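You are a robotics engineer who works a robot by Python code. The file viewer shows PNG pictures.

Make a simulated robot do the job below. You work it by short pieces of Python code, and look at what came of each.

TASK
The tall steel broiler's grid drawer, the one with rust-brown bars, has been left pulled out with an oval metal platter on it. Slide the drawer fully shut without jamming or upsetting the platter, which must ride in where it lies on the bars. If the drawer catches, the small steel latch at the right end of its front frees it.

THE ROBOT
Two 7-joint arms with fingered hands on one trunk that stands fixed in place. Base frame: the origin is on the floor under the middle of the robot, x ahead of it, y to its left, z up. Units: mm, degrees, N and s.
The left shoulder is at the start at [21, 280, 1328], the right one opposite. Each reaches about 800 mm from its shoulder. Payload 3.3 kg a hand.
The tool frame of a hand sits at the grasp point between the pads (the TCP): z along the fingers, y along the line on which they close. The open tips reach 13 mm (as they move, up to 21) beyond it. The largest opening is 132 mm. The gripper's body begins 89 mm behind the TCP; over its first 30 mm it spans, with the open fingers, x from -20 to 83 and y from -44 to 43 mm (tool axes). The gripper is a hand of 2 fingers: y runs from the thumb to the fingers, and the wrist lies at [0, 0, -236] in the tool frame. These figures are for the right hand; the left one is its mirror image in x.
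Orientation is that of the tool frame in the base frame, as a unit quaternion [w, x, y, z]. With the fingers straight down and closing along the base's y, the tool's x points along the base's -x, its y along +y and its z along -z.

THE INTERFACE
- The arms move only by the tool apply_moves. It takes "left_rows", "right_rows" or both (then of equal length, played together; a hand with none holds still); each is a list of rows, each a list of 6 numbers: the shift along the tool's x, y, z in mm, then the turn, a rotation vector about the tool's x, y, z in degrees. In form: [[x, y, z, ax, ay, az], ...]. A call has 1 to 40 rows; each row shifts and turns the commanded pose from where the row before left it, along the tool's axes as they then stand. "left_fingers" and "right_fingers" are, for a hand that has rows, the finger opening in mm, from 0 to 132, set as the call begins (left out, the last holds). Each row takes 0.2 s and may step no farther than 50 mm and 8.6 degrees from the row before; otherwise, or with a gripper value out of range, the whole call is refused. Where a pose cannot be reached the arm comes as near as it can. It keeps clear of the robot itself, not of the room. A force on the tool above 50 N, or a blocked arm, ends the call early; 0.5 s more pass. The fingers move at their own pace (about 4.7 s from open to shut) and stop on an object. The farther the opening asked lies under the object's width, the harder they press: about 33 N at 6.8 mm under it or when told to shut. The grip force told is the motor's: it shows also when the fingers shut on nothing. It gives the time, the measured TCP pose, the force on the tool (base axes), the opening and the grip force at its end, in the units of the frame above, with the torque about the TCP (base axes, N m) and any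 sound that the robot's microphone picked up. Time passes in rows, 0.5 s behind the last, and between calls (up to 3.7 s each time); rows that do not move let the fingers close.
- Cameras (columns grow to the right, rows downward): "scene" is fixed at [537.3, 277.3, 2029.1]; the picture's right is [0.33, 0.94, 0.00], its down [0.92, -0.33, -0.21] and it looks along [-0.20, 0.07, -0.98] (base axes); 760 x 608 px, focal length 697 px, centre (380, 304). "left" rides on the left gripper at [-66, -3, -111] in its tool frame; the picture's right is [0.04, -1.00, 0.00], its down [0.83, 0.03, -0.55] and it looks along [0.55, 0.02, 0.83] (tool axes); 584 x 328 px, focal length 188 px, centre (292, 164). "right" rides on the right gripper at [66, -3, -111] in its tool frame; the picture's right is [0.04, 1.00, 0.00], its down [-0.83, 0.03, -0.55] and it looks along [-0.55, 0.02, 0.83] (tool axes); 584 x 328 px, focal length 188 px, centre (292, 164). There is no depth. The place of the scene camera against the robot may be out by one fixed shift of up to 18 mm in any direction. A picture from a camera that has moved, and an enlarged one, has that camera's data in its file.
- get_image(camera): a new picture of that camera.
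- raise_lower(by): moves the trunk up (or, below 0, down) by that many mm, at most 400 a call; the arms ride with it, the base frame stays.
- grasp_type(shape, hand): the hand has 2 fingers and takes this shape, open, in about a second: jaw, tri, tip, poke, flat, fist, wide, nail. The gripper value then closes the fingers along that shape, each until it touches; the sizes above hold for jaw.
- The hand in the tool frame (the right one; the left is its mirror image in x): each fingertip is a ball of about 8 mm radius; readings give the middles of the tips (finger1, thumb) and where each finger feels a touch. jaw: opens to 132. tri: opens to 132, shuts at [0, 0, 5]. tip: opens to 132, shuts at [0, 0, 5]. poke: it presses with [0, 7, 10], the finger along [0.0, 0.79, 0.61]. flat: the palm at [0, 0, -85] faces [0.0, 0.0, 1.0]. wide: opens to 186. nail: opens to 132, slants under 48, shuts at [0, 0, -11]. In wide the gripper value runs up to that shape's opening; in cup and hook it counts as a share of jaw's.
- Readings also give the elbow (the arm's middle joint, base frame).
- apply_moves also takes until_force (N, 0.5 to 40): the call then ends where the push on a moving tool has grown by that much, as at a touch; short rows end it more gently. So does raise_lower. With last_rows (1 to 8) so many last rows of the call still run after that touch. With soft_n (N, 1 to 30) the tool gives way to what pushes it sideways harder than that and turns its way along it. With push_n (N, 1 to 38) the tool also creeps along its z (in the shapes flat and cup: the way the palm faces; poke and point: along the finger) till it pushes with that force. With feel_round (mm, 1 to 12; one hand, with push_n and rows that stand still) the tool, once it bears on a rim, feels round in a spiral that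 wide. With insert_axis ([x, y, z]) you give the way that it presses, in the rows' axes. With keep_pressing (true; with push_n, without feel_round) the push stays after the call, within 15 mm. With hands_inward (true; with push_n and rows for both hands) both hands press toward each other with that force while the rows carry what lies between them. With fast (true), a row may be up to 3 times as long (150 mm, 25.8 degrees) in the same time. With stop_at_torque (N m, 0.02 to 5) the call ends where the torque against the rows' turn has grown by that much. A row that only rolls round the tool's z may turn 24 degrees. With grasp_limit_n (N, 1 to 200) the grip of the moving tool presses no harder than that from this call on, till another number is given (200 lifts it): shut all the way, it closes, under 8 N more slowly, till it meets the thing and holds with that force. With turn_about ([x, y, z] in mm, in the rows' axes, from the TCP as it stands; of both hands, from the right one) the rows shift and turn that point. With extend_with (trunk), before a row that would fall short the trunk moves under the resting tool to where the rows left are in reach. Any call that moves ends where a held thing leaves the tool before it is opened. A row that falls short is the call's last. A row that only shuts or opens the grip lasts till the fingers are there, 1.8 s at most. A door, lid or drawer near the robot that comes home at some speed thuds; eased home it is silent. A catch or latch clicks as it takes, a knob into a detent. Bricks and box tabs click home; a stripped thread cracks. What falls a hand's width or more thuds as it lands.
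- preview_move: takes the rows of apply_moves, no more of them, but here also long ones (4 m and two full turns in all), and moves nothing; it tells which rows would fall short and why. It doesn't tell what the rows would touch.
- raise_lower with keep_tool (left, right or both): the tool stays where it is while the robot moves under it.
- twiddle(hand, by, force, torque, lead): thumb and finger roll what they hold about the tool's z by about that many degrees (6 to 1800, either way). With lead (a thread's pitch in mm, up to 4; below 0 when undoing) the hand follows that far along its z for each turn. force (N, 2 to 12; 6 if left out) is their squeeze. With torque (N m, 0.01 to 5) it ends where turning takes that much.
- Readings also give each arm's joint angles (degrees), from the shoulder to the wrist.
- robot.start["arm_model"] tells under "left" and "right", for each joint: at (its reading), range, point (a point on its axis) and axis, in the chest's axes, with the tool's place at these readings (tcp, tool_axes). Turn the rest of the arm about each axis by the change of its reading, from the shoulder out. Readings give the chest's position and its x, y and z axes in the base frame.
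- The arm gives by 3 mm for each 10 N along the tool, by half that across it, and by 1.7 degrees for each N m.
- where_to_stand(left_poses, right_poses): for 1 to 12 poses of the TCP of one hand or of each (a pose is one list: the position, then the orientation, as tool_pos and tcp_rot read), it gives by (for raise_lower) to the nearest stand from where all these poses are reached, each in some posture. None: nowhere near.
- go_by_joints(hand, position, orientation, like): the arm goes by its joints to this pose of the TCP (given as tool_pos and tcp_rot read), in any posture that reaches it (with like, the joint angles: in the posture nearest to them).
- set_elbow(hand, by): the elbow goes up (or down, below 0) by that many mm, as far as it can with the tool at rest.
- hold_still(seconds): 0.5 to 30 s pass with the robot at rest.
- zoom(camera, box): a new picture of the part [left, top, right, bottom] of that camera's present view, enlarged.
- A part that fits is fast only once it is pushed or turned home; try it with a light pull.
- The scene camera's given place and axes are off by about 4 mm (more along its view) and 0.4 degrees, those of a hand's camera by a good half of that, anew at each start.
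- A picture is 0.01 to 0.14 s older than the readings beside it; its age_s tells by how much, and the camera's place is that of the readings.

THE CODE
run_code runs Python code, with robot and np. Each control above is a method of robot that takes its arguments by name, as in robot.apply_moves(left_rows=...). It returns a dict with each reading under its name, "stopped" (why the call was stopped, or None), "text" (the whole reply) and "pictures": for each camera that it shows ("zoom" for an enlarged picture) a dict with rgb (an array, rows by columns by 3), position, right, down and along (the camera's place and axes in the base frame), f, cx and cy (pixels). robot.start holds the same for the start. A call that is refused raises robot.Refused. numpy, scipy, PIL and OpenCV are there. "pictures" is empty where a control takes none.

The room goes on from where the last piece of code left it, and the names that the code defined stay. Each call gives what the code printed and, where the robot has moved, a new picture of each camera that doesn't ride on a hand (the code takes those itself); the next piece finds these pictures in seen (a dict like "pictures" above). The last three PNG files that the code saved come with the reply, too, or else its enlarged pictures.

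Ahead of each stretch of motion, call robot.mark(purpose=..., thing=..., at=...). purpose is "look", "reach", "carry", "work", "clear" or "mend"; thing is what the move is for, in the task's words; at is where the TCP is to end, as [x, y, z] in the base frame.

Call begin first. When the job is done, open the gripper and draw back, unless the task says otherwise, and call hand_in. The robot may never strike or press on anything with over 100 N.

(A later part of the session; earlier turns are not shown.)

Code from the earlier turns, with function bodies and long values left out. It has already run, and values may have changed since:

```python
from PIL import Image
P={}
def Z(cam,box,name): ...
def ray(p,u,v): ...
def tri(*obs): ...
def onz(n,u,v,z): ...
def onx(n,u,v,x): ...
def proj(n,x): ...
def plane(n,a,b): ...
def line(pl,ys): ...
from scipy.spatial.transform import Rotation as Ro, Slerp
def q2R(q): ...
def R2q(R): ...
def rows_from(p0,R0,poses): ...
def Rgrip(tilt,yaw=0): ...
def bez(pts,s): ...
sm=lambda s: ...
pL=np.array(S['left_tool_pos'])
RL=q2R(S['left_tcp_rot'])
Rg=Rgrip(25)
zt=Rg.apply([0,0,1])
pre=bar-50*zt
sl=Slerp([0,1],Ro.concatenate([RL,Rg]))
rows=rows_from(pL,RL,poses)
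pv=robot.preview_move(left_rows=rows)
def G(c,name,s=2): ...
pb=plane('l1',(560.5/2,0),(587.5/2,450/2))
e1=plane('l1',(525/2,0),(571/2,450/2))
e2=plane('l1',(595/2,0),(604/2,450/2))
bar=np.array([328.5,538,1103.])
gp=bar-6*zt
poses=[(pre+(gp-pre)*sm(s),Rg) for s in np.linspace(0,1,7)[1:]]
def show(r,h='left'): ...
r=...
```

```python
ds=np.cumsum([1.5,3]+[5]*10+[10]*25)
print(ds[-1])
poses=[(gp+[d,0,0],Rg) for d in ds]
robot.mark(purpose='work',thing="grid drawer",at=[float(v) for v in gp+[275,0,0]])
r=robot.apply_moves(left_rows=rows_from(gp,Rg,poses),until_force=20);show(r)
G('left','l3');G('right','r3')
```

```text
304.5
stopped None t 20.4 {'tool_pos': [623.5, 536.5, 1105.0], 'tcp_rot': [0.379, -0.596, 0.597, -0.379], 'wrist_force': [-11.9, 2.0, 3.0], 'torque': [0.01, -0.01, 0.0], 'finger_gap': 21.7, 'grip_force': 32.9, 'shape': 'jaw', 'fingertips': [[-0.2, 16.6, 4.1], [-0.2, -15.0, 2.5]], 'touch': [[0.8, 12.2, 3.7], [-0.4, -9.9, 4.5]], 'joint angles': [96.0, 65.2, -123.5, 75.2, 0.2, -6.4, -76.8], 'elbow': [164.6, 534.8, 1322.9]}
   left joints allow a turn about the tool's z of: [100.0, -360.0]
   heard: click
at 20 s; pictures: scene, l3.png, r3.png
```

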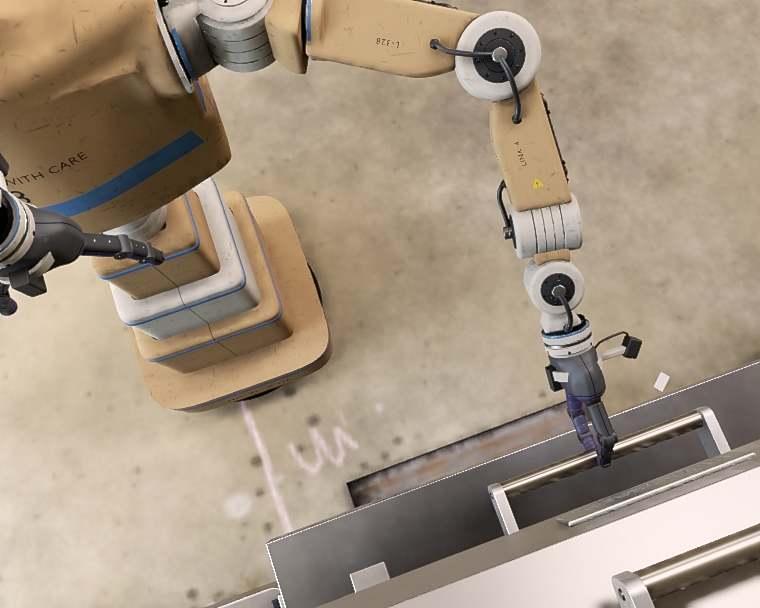

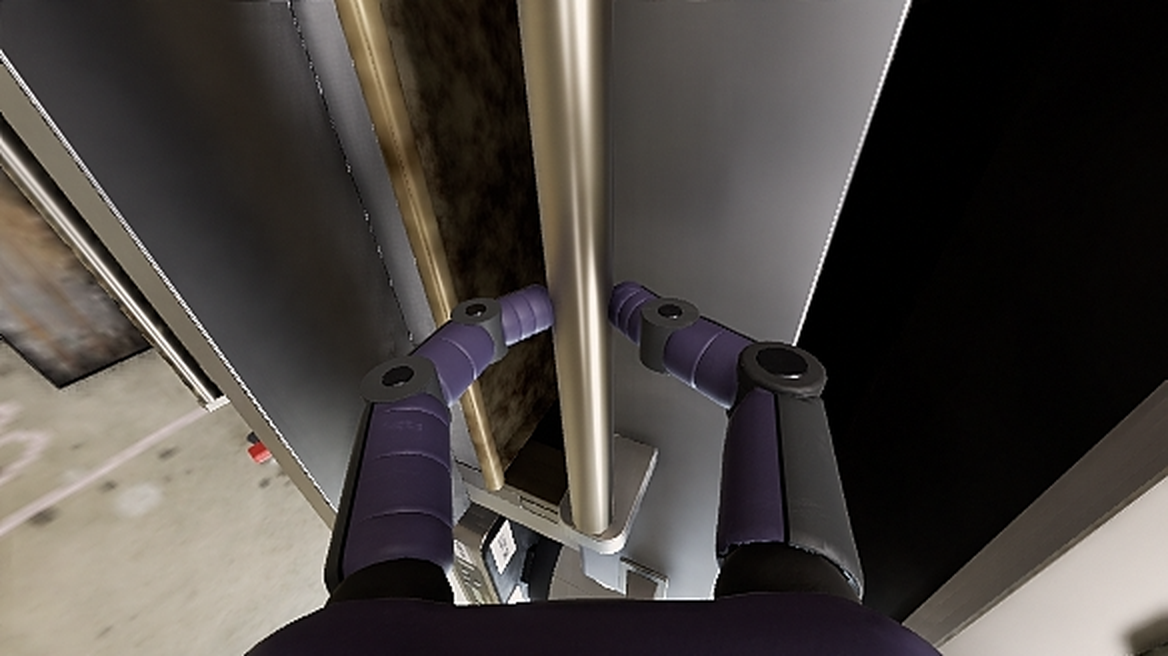

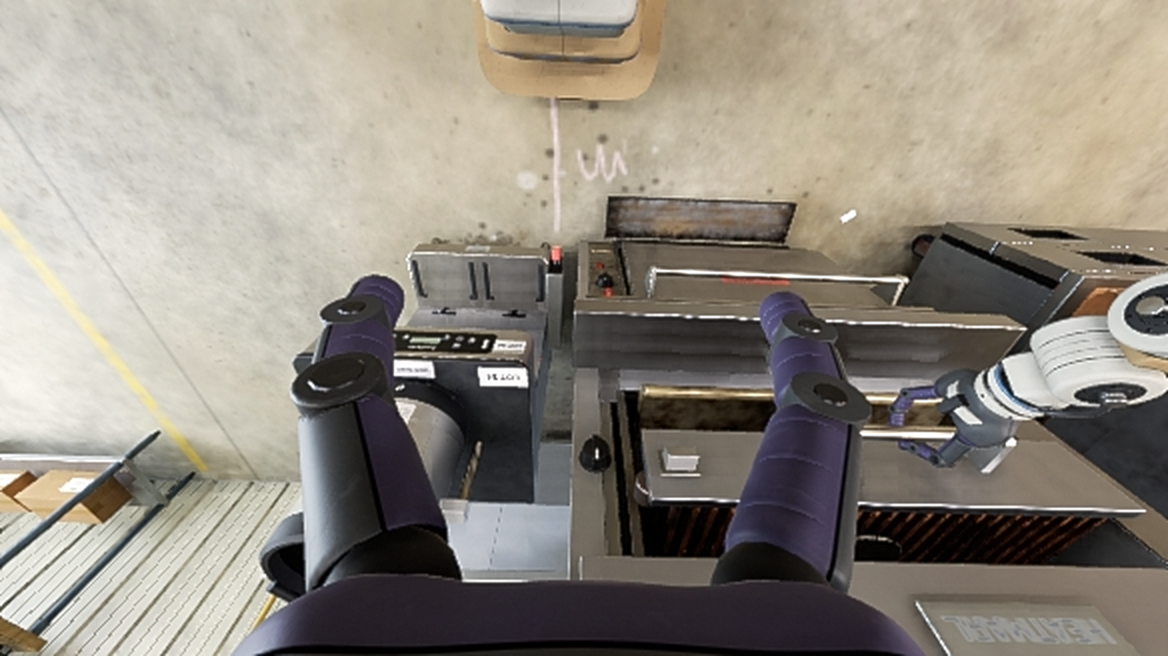

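```python
Z('right',[280,185,400,290],'zr6')
Z('left',[205,215,345,305],'zl4')
Z('right',[410,190,584,300],'zr7')
```

```text
zr6 (328, 584, 3) 587.9 142.1 -65.6
zl4 (328, 584, 3) 685.9 354.0 -185.9
zr7 (328, 584, 3) 561.2 -286.7 -77.5
at 20 s; pictures: zr6.png, zl4.png, zr7.png
```

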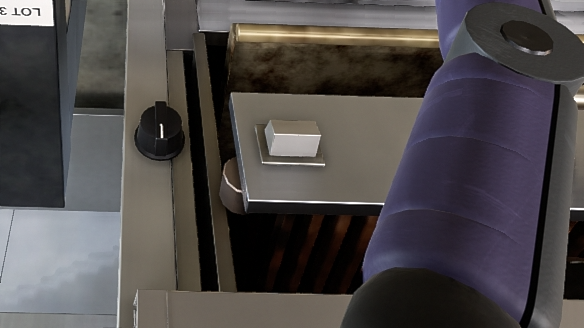

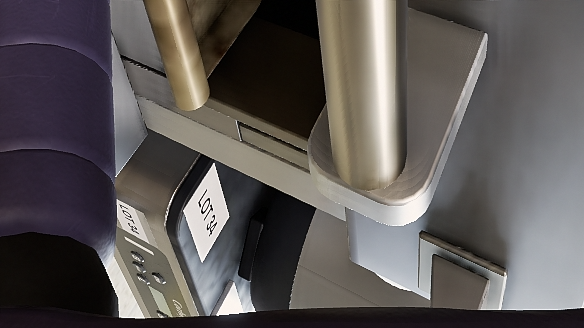

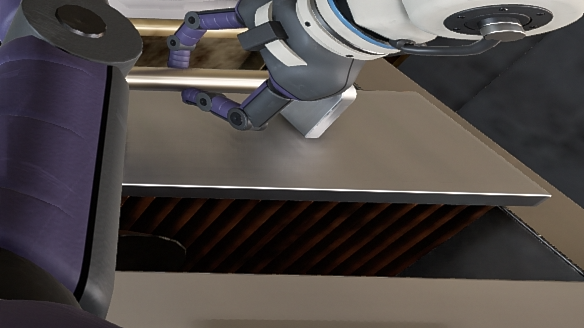

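```python
print('post foot outer',tri(('zl4',147,130),('r3',573/2,369/2)))
print('slot bottom',tri(('zl4',241,141),('zr6',167,50)),tri(('zl4',238,122),('zr6',193,50)))
print('brass end',tri(('zl4',192,100),('zr6',235,33)))
print('front top R', onz('zr6',245,201,1181.5),'front top L',onz('zr7',549,196,1184))
print('front bottom R', onz('zr6',230,93,1060))
print('platter tip now', onz('zr7',186,250,1170),' before',onz('r1',1037/2,402/2,1170))
a=P['zr7']['rgb'].astype(float)
Image.fromarray((255*(a/255)**0.5).astype('uint8')).resize((1168,656),Image.LANCZOS).save('zr7b.png')
a=P['zr6']['rgb'].astype(float)
Image.fromarray((255*(a/255)**0.6).astype('uint8')).resize((1168,656),Image.LANCZOS).save('zr6b.png')
```

```text
post foot outer (array([754. ,  46.6, 823.7]), [2.0, 2.0])
slot bottom (array([751.7, 103.4, 930. ]), [0.3, 0.3]) (array([747.6, 136.4, 934.1]), [0.6, 0.6])
brass end (array([724.6, 189. , 922.5]), [1.0, 1.0])
front top R [ 683.9  158.4 1181.5] front top L [ 680.1  849.4 1184. ]
front bottom R [ 683.8  160.4 1060. ]
platter tip now [ 818.1  584.8 1170. ]  before [ 496.4  574.2 1170. ]
at 20 s; pictures: zr7b.png, zr6b.png
```

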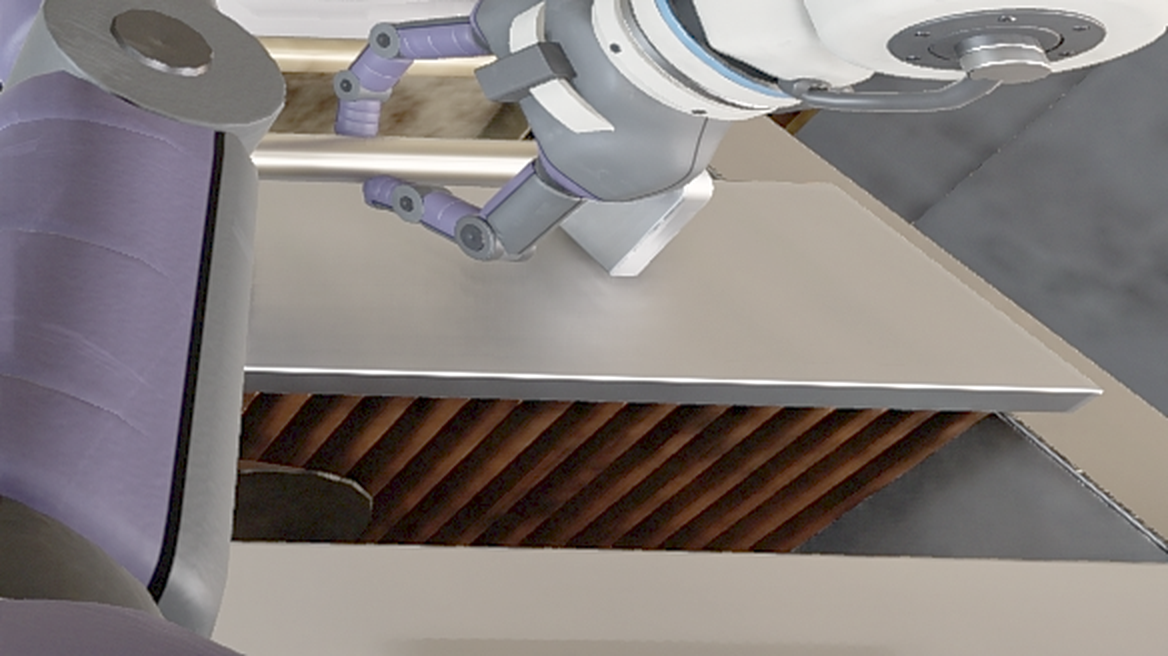

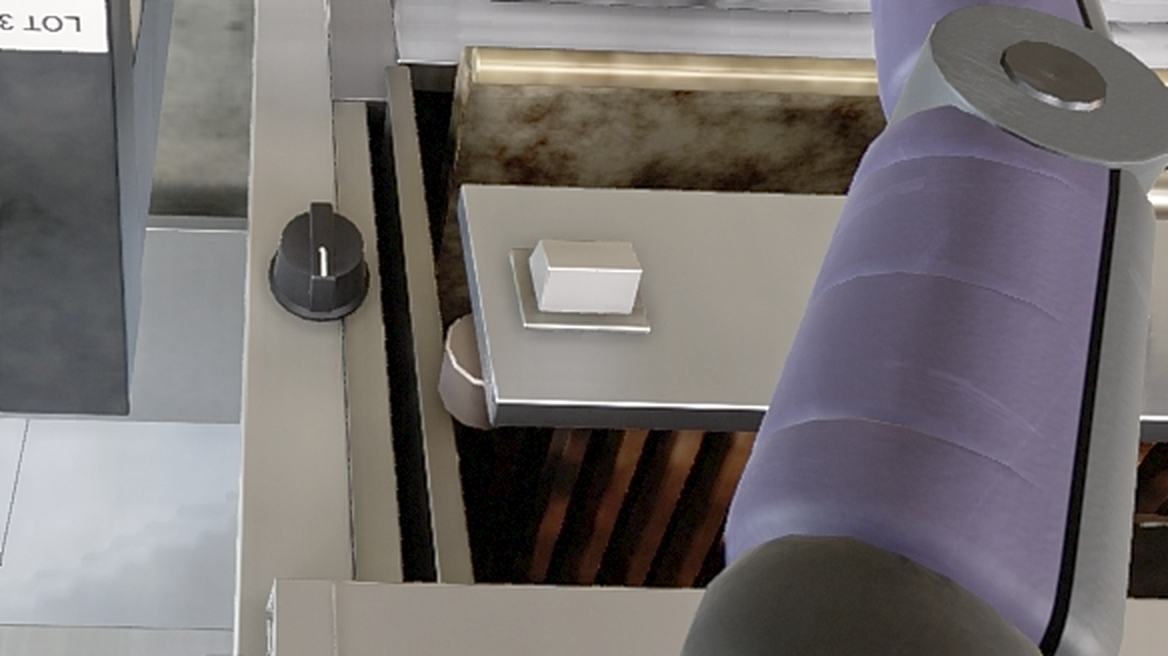

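```python
c0=gp+[304.5,0,0]
ds=np.cumsum([1]*8+[2]*4+[3]*14)
poses=[(c0+[d,0,0],Rg) for d in ds]
robot.mark(purpose='work',thing="grid drawer",at=[float(v) for v in c0])
r=robot.apply_moves(left_rows=rows_from(c0,Rg,poses),until_force=10);show(r)
Z('right',[280,185,400,290],'zr8');G('left','l4')
```

```text
stopped stopped in row 7 (left hand): the force on the tool changed by as much as was asked; the commanded pose now lies on the row's line, as far along as the tool got t 22.3 {'tool_pos': [623.9, 536.7, 1105.3], 'tcp_rot': [0.377, -0.596, 0.598, -0.38], 'wrist_force': [-8.7, -1.2, 3.9], 'torque': [0.02, 0.08, -0.02], 'finger_gap': 22.9, 'grip_force': 33.0, 'shape': 'jaw', 'fingertips': [[-0.2, 16.6, 4.1], [-0.1, -14.2, 1.9]], 'touch': [[0.4, 13.0, 4.1], [-0.2, -9.9, 2.8]], 'joint angles': [95.9, 65.2, -123.2, 74.8, -0.2, -5.6, -76.8], 'elbow': [164.6, 538.3, 1324.0]}
   left joints allow a turn about the tool's z of: [100.0, -360.0]
   stopped in row 7 (left hand): the force on the tool changed by as much as was asked; the commanded pose now lies on the row's line, as far along as the tool got
zr8 (328, 584, 3) 587.9 142.1 -65.6
at 22 s; pictures: scene, zr8.png, l4.png
```

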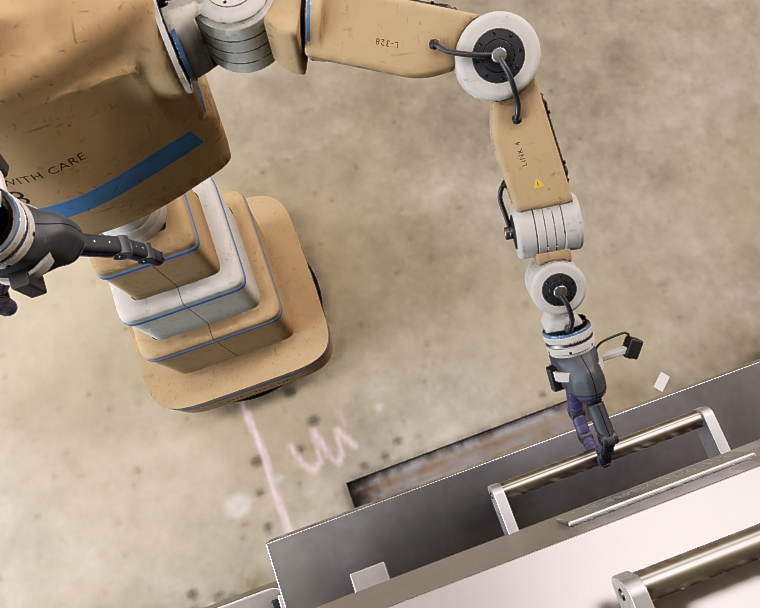

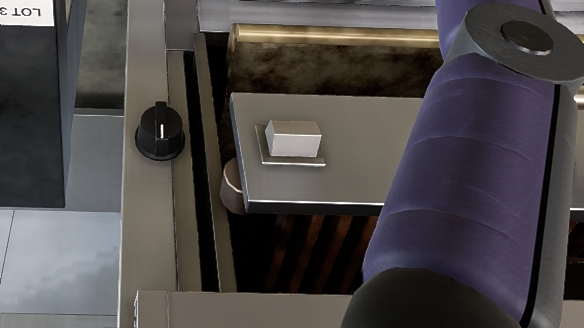

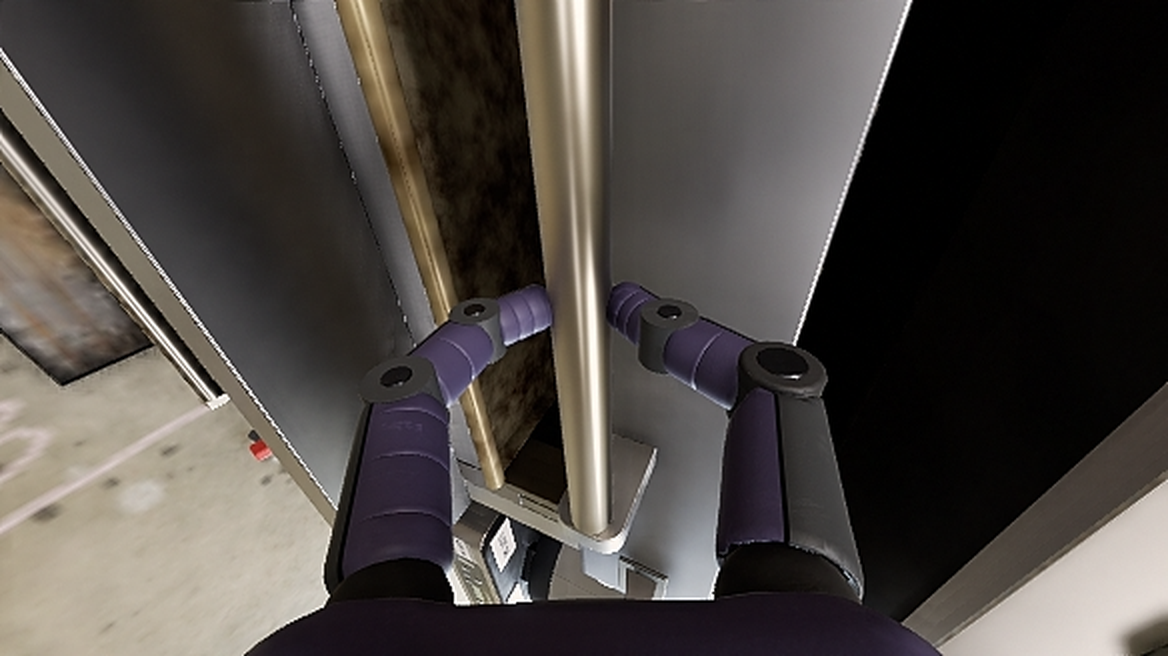

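```python
def ZB(cam,box,name,g=0.5,n=6,s=2):
    acc=[]
    for i in range(n):
        p=robot.zoom(camera=cam,box=box)['pictures']['zoom'];acc.append(p['rgb'].astype(float))
    P[name]=p;a=np.mean(acc,0);h,w=a.shape[:2]
    Image.fromarray((255*(a/255)**g).astype('uint8')).resize((w*s,h*s),Image.LANCZOS).save(name+'.png')
ZB('right',[295,210,385,262],'a1')
ZB('left',[215,190,305,275],'a2',0.45)
ZB('right',[500,230,584,290],'a3')
```

```text
at 22 s; pictures: a1.png, a2.png, a3.png
```

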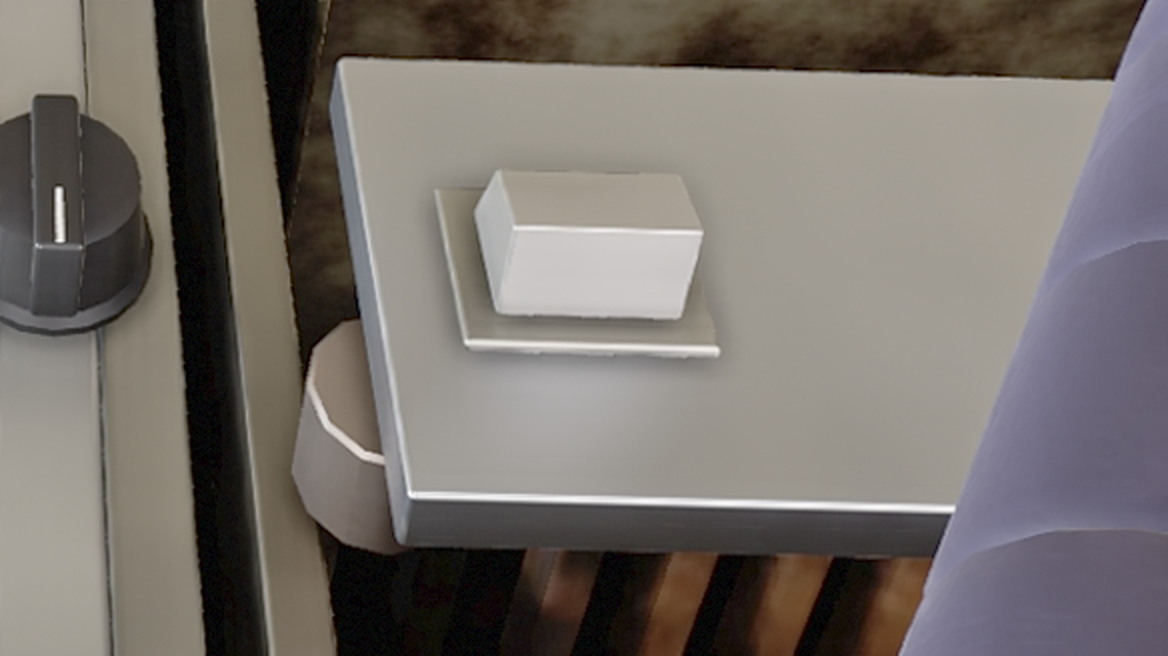

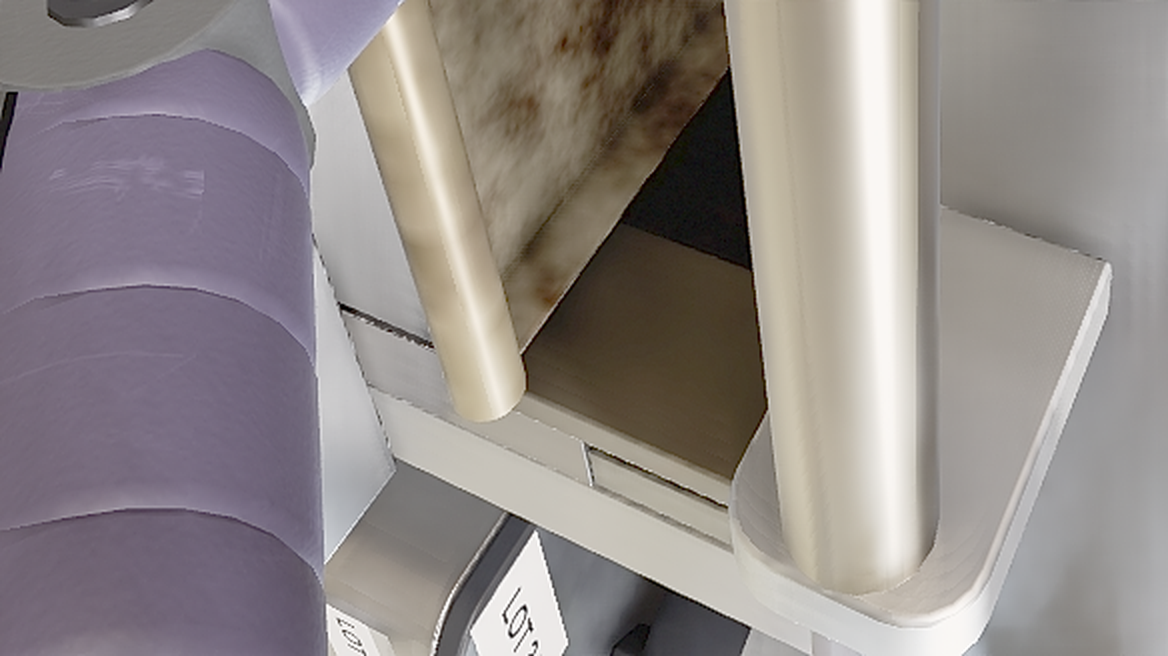

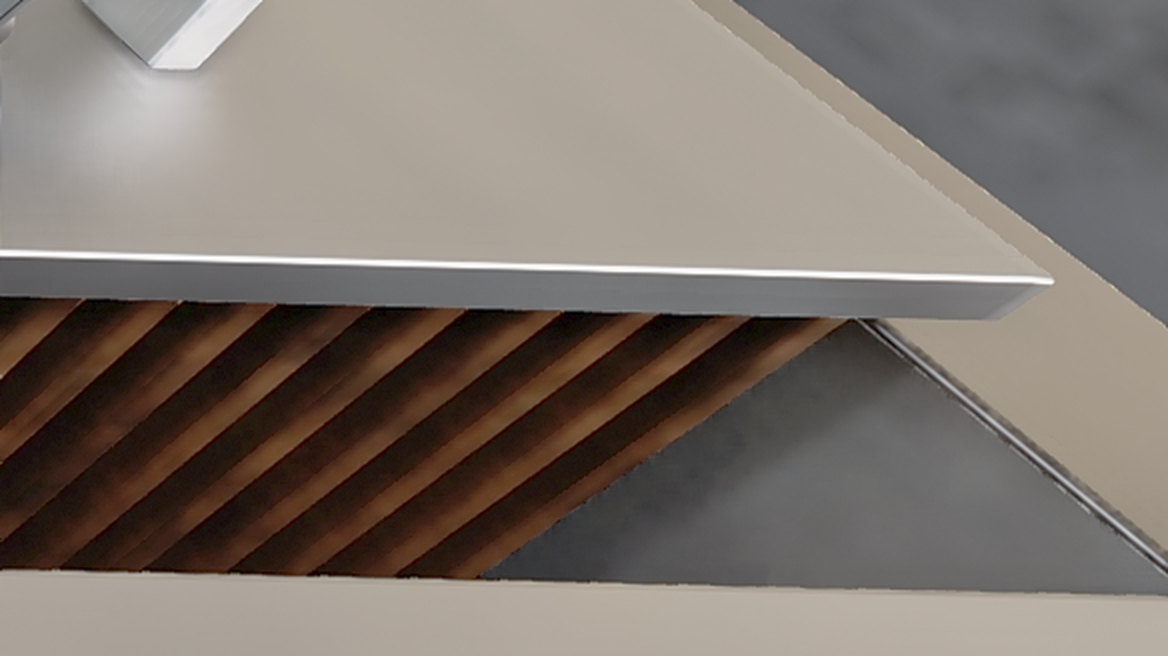

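```python
P['s_now']=robot.get_image(camera='scene')['pictures']['scene']
Z('scene',[320,500,470,608],'z9')
def shifted(n,d):
    q=dict(P[n]);q['position']=np.array(q['position'])+d;P[n+'_s']=q;return n+'_s'
off=np.array([-5,-9,0])
n=shifted('z0',off+[300,0,0])
print('cyl near',tri((n,131,420),('a1',307/2,378/2)),'far',tri((n,175,552),('a1',293/2,470/2)))
print('front corner',tri((n,139,306),('a1',409/2,495/2)),tri((n,160,379),('a1',400/2,544/2)))
print('latch',tri((n,225,168),('a1',515/2,227/2)),tri((n,385,113),('a1',702/2,232/2)))
print('latch bottom',onx('a1',499/2,170/2,651),onx('a1',681/2,175/2,651))
print('left post inner',onx('a3',880/2,320/2,750),onx('a3',1160/2,565/2,750))
print('right inner',onx('a1',262/2,0,748),onx('a1',336/2,640/2,748))
import cv2
out=[(303,56),(355,70),(400,100),(428,145),(440,200),(439,260),(428,320),(228,70),(178,98),(132,143),(95,197),(65,257),(52,315)]
for zz in (1160,1170,1180):
    pts=[onz('zs2',u,v,zz)+off for u,v in out]
    a=np.array(Image.open('zr7b.png'));b=np.array(Image.open('zr5.png').resize((1168,656)))
    if zz==1160: A,B=a,b
    col={1160:(255,0,0),1170:(0,255,0),1180:(0,128,255)}[zz]
    for p in pts:
        cv2.circle(A,tuple(int(v) for v in proj('zr7',p+[300,0,0])*2),3,col,-1)
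        cv2.circle(B,tuple(int(v) for v in proj('zr5',p)*2),3,col,-1)
Image.fromarray(A).save('o1.png');Image.fromarray(B).save('o2.png')
```

```text
z9 (608, 760, 3) 3532.4 304.0 -932.3
cyl near (array([ 706.3,  145.9, 1137.6]), [0.9, 0.9]) far (array([ 741.4,  146.6, 1138.6]), [0.8, 0.8])
front corner (array([ 686.7,  161.4, 1179.3]), [0.6, 0.6]) (array([ 705.1,  161.4, 1179.5]), [1.1, 1.1])
latch (array([ 652.6,  187.1, 1135.1]), [0.6, 0.6]) (array([ 652.7,  229.9, 1134.9]), [0.3, 0.3])
latch bottom [ 651.   186.5 1120.5] [ 651.   228.7 1120.5]
left post inner [ 750.   903.3 1152.7] [ 750.   898.6 1218.3]
right inner [748.  156.3 979.7] [ 748.   153.9 1176.9]
at 22 s; pictures: z9.png, o1.png, o2.png
```

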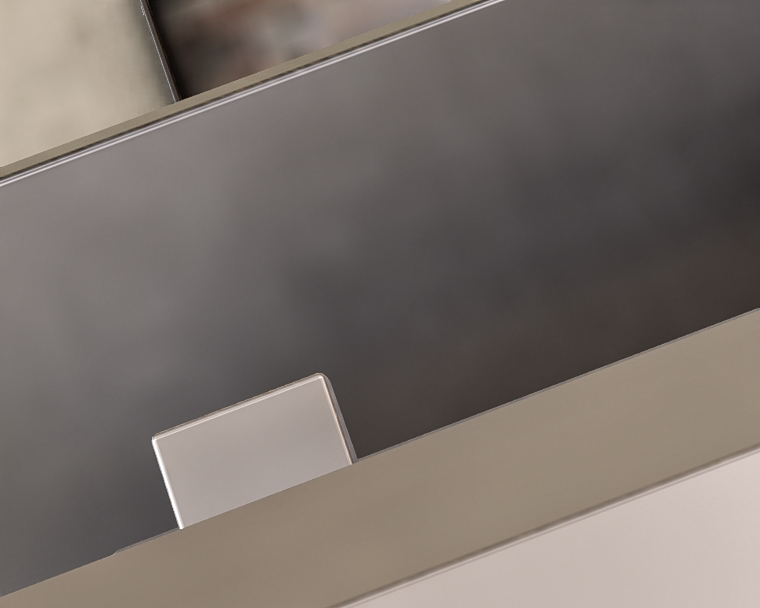

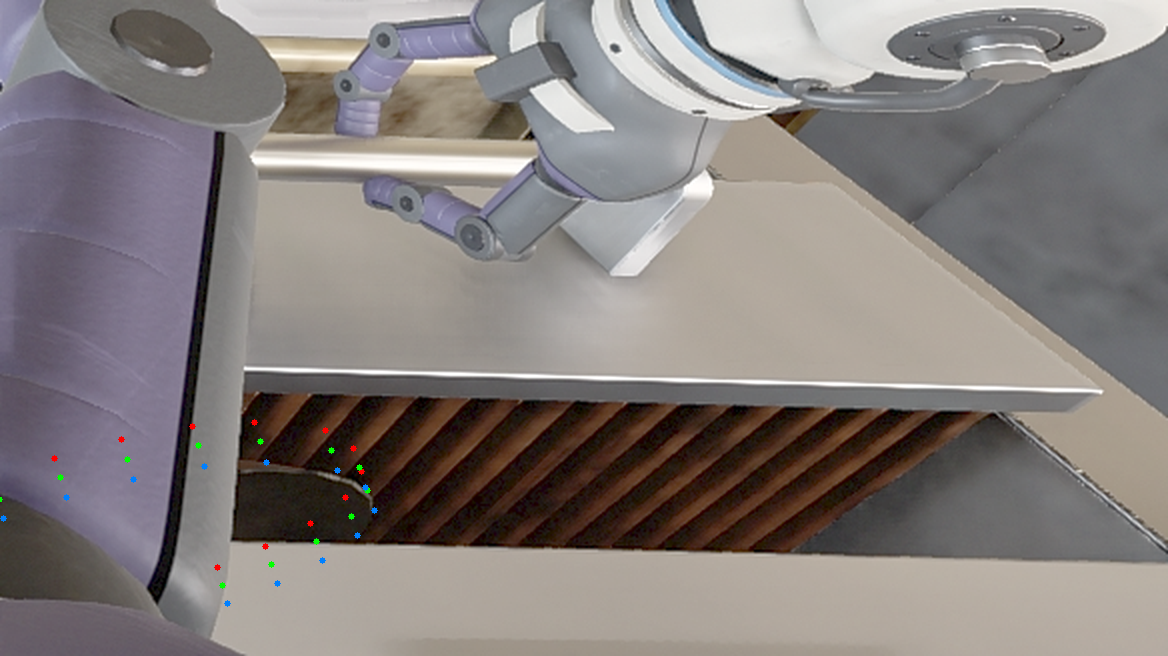

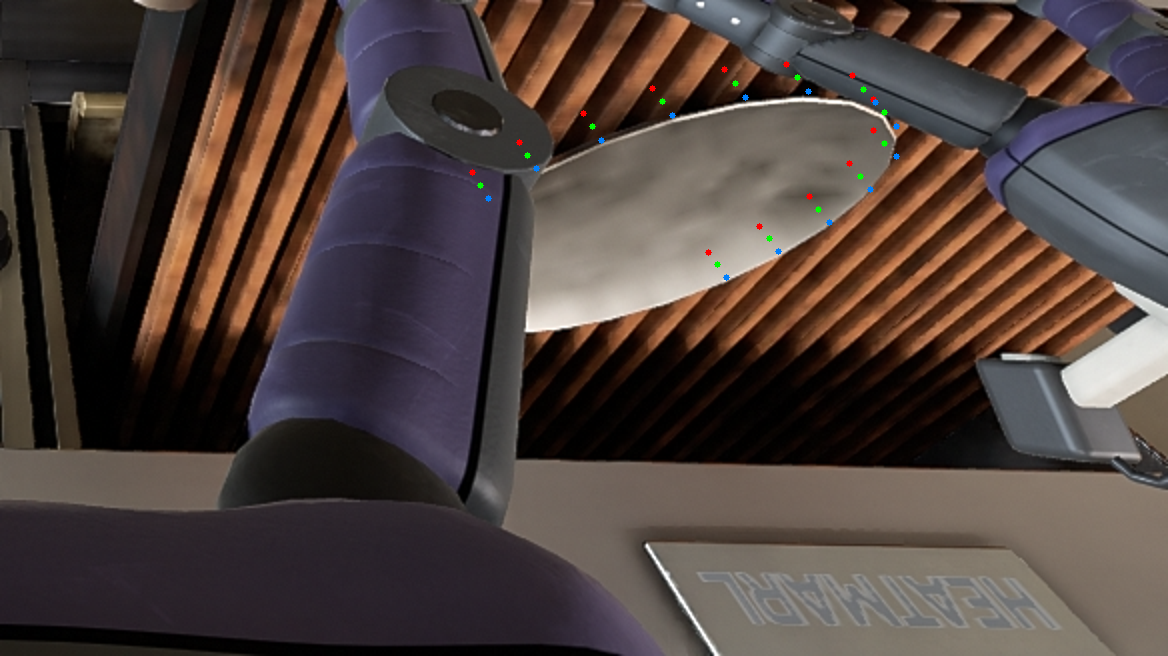

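```python
def vline(pl,zs):
    for z_ in zs:
        A=np.array([[N[0],N[1]] for N,c in pl]);b=np.array([c-N[2]*z_ for N,c in pl])
        print(np.linalg.lstsq(A,b,rcond=None)[0].round(1),z_)
vline([plane('a2',(527/2,388/2),(730/2,478/2)),plane('a1',(262/2,0),(336/2,640/2))],[940,1000,1138])
print('travel',onz('z9',152,437,1135)-onz('z0',225,168,1135),onz('z9',322,374,1135)-onz('z0',385,113,1135))
ZB('right',[308,232,338,258],'a4',0.6)
```

```text
[749.8 157.1] 940
[749.9 156.4] 1000
[750.1 154.8] 1138
travel [300.2   0.7   0. ] [300.1   0.6   0. ]
at 22 s; pictures: a4.png
```

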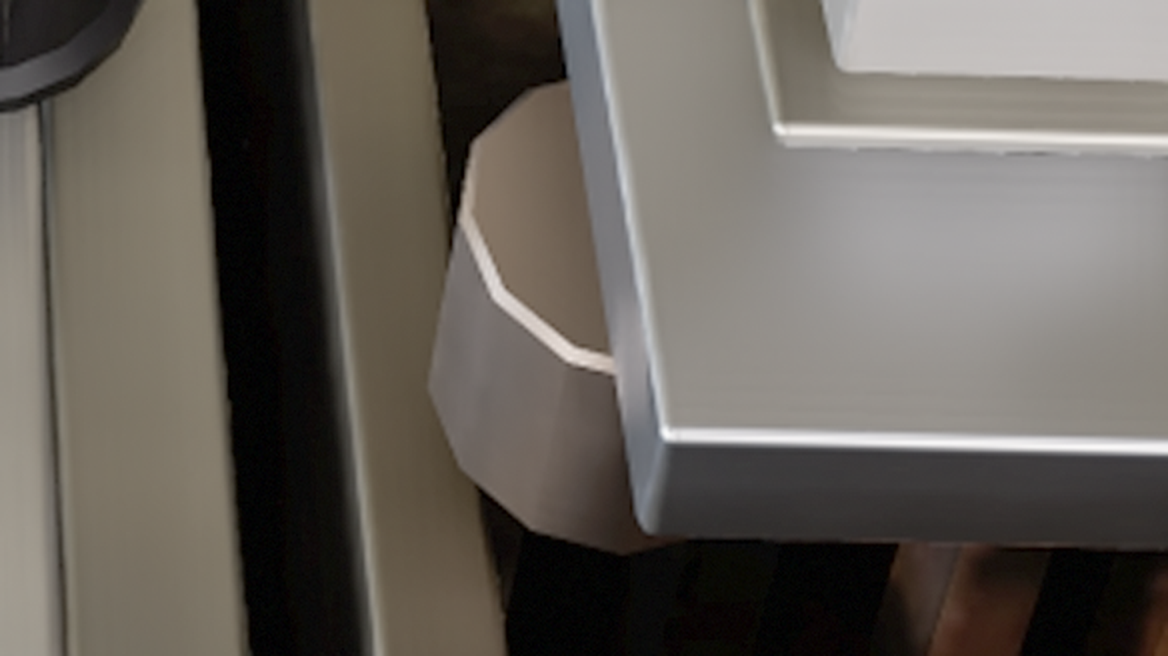

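```python
c1=np.array(r['left_tool_pos']);end=c1-140*zt
poses=[(c1,Rg)]*3+[(c1+(end-c1)*sm(s),Rg) for s in np.linspace(0,1,11)[1:]]
robot.mark(purpose='clear',thing="grid drawer's handle",at=[float(v) for v in end])
r=robot.apply_moves(left_rows=rows_from(c1,Rg,poses),left_fingers=80);show(r)
Z('scene',[320,500,470,608],'z10');G('right','r5');G('left','l5')
```

```text
stopped None t 27.2 {'tool_pos': [501.1, 536.6, 1165.4], 'tcp_rot': [0.377, -0.596, 0.597, -0.382], 'wrist_force': [-0.3, 0.1, -0.1], 'torque': [0.01, 0.0, 0.0], 'finger_gap': 80.8, 'grip_force': 0.1, 'shape': 'jaw', 'fingertips': [[0.3, 47.7, 5.3], [0.1, -49.0, 5.1]], 'joint angles': [109.1, 95.1, -114.2, 108.7, -20.1, -13.7, -87.1], 'elbow': [23.6, 572.1, 1315.5]}
   left joints allow a turn about the tool's z of: [80.0, -260.0]
z10 (608, 760, 3) 3532.4 304.0 -932.3
at 27 s; pictures: scene, z10.png, r5.png, l5.png
```

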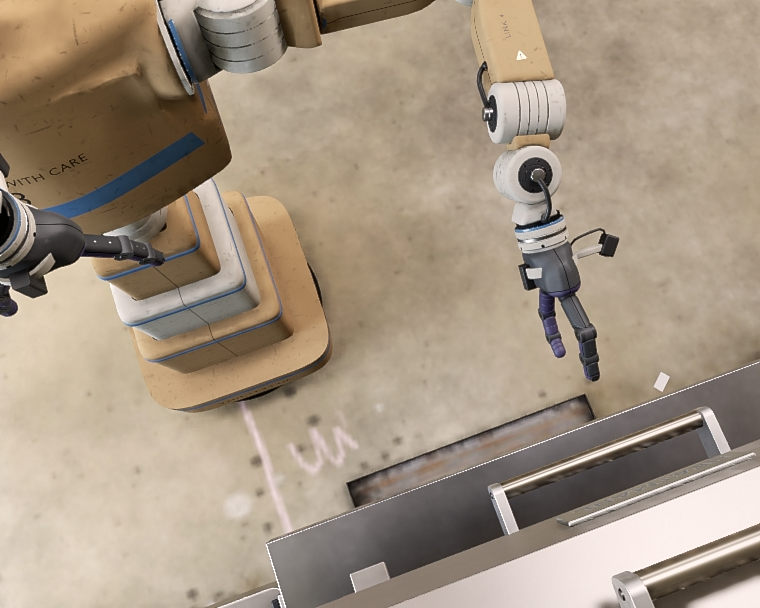

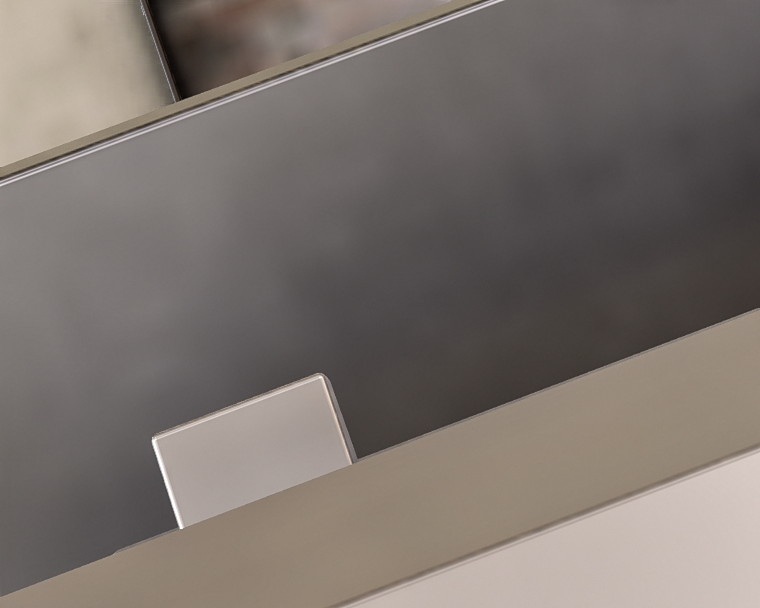

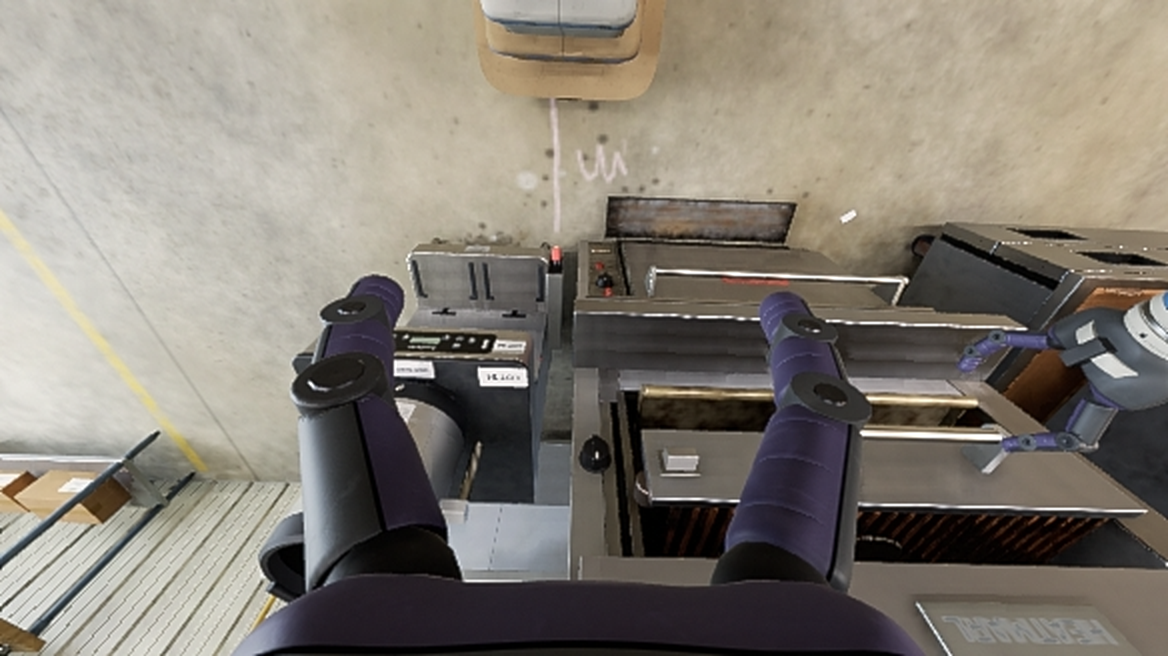

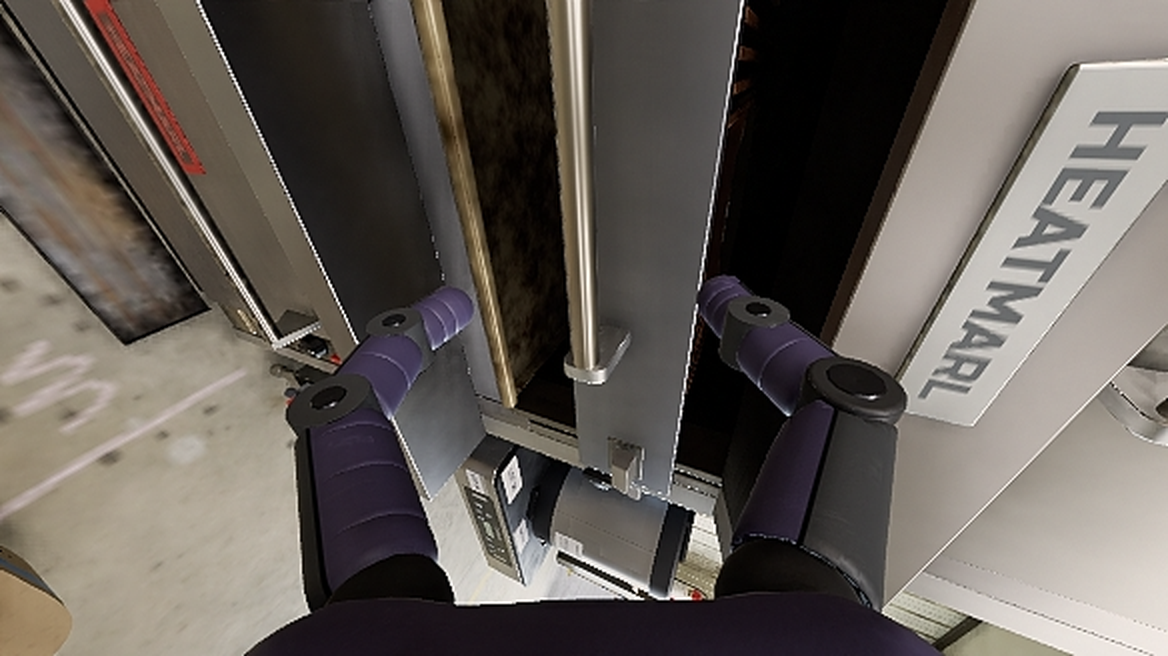

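Request:
hand_in()

```text
Handed in.
```

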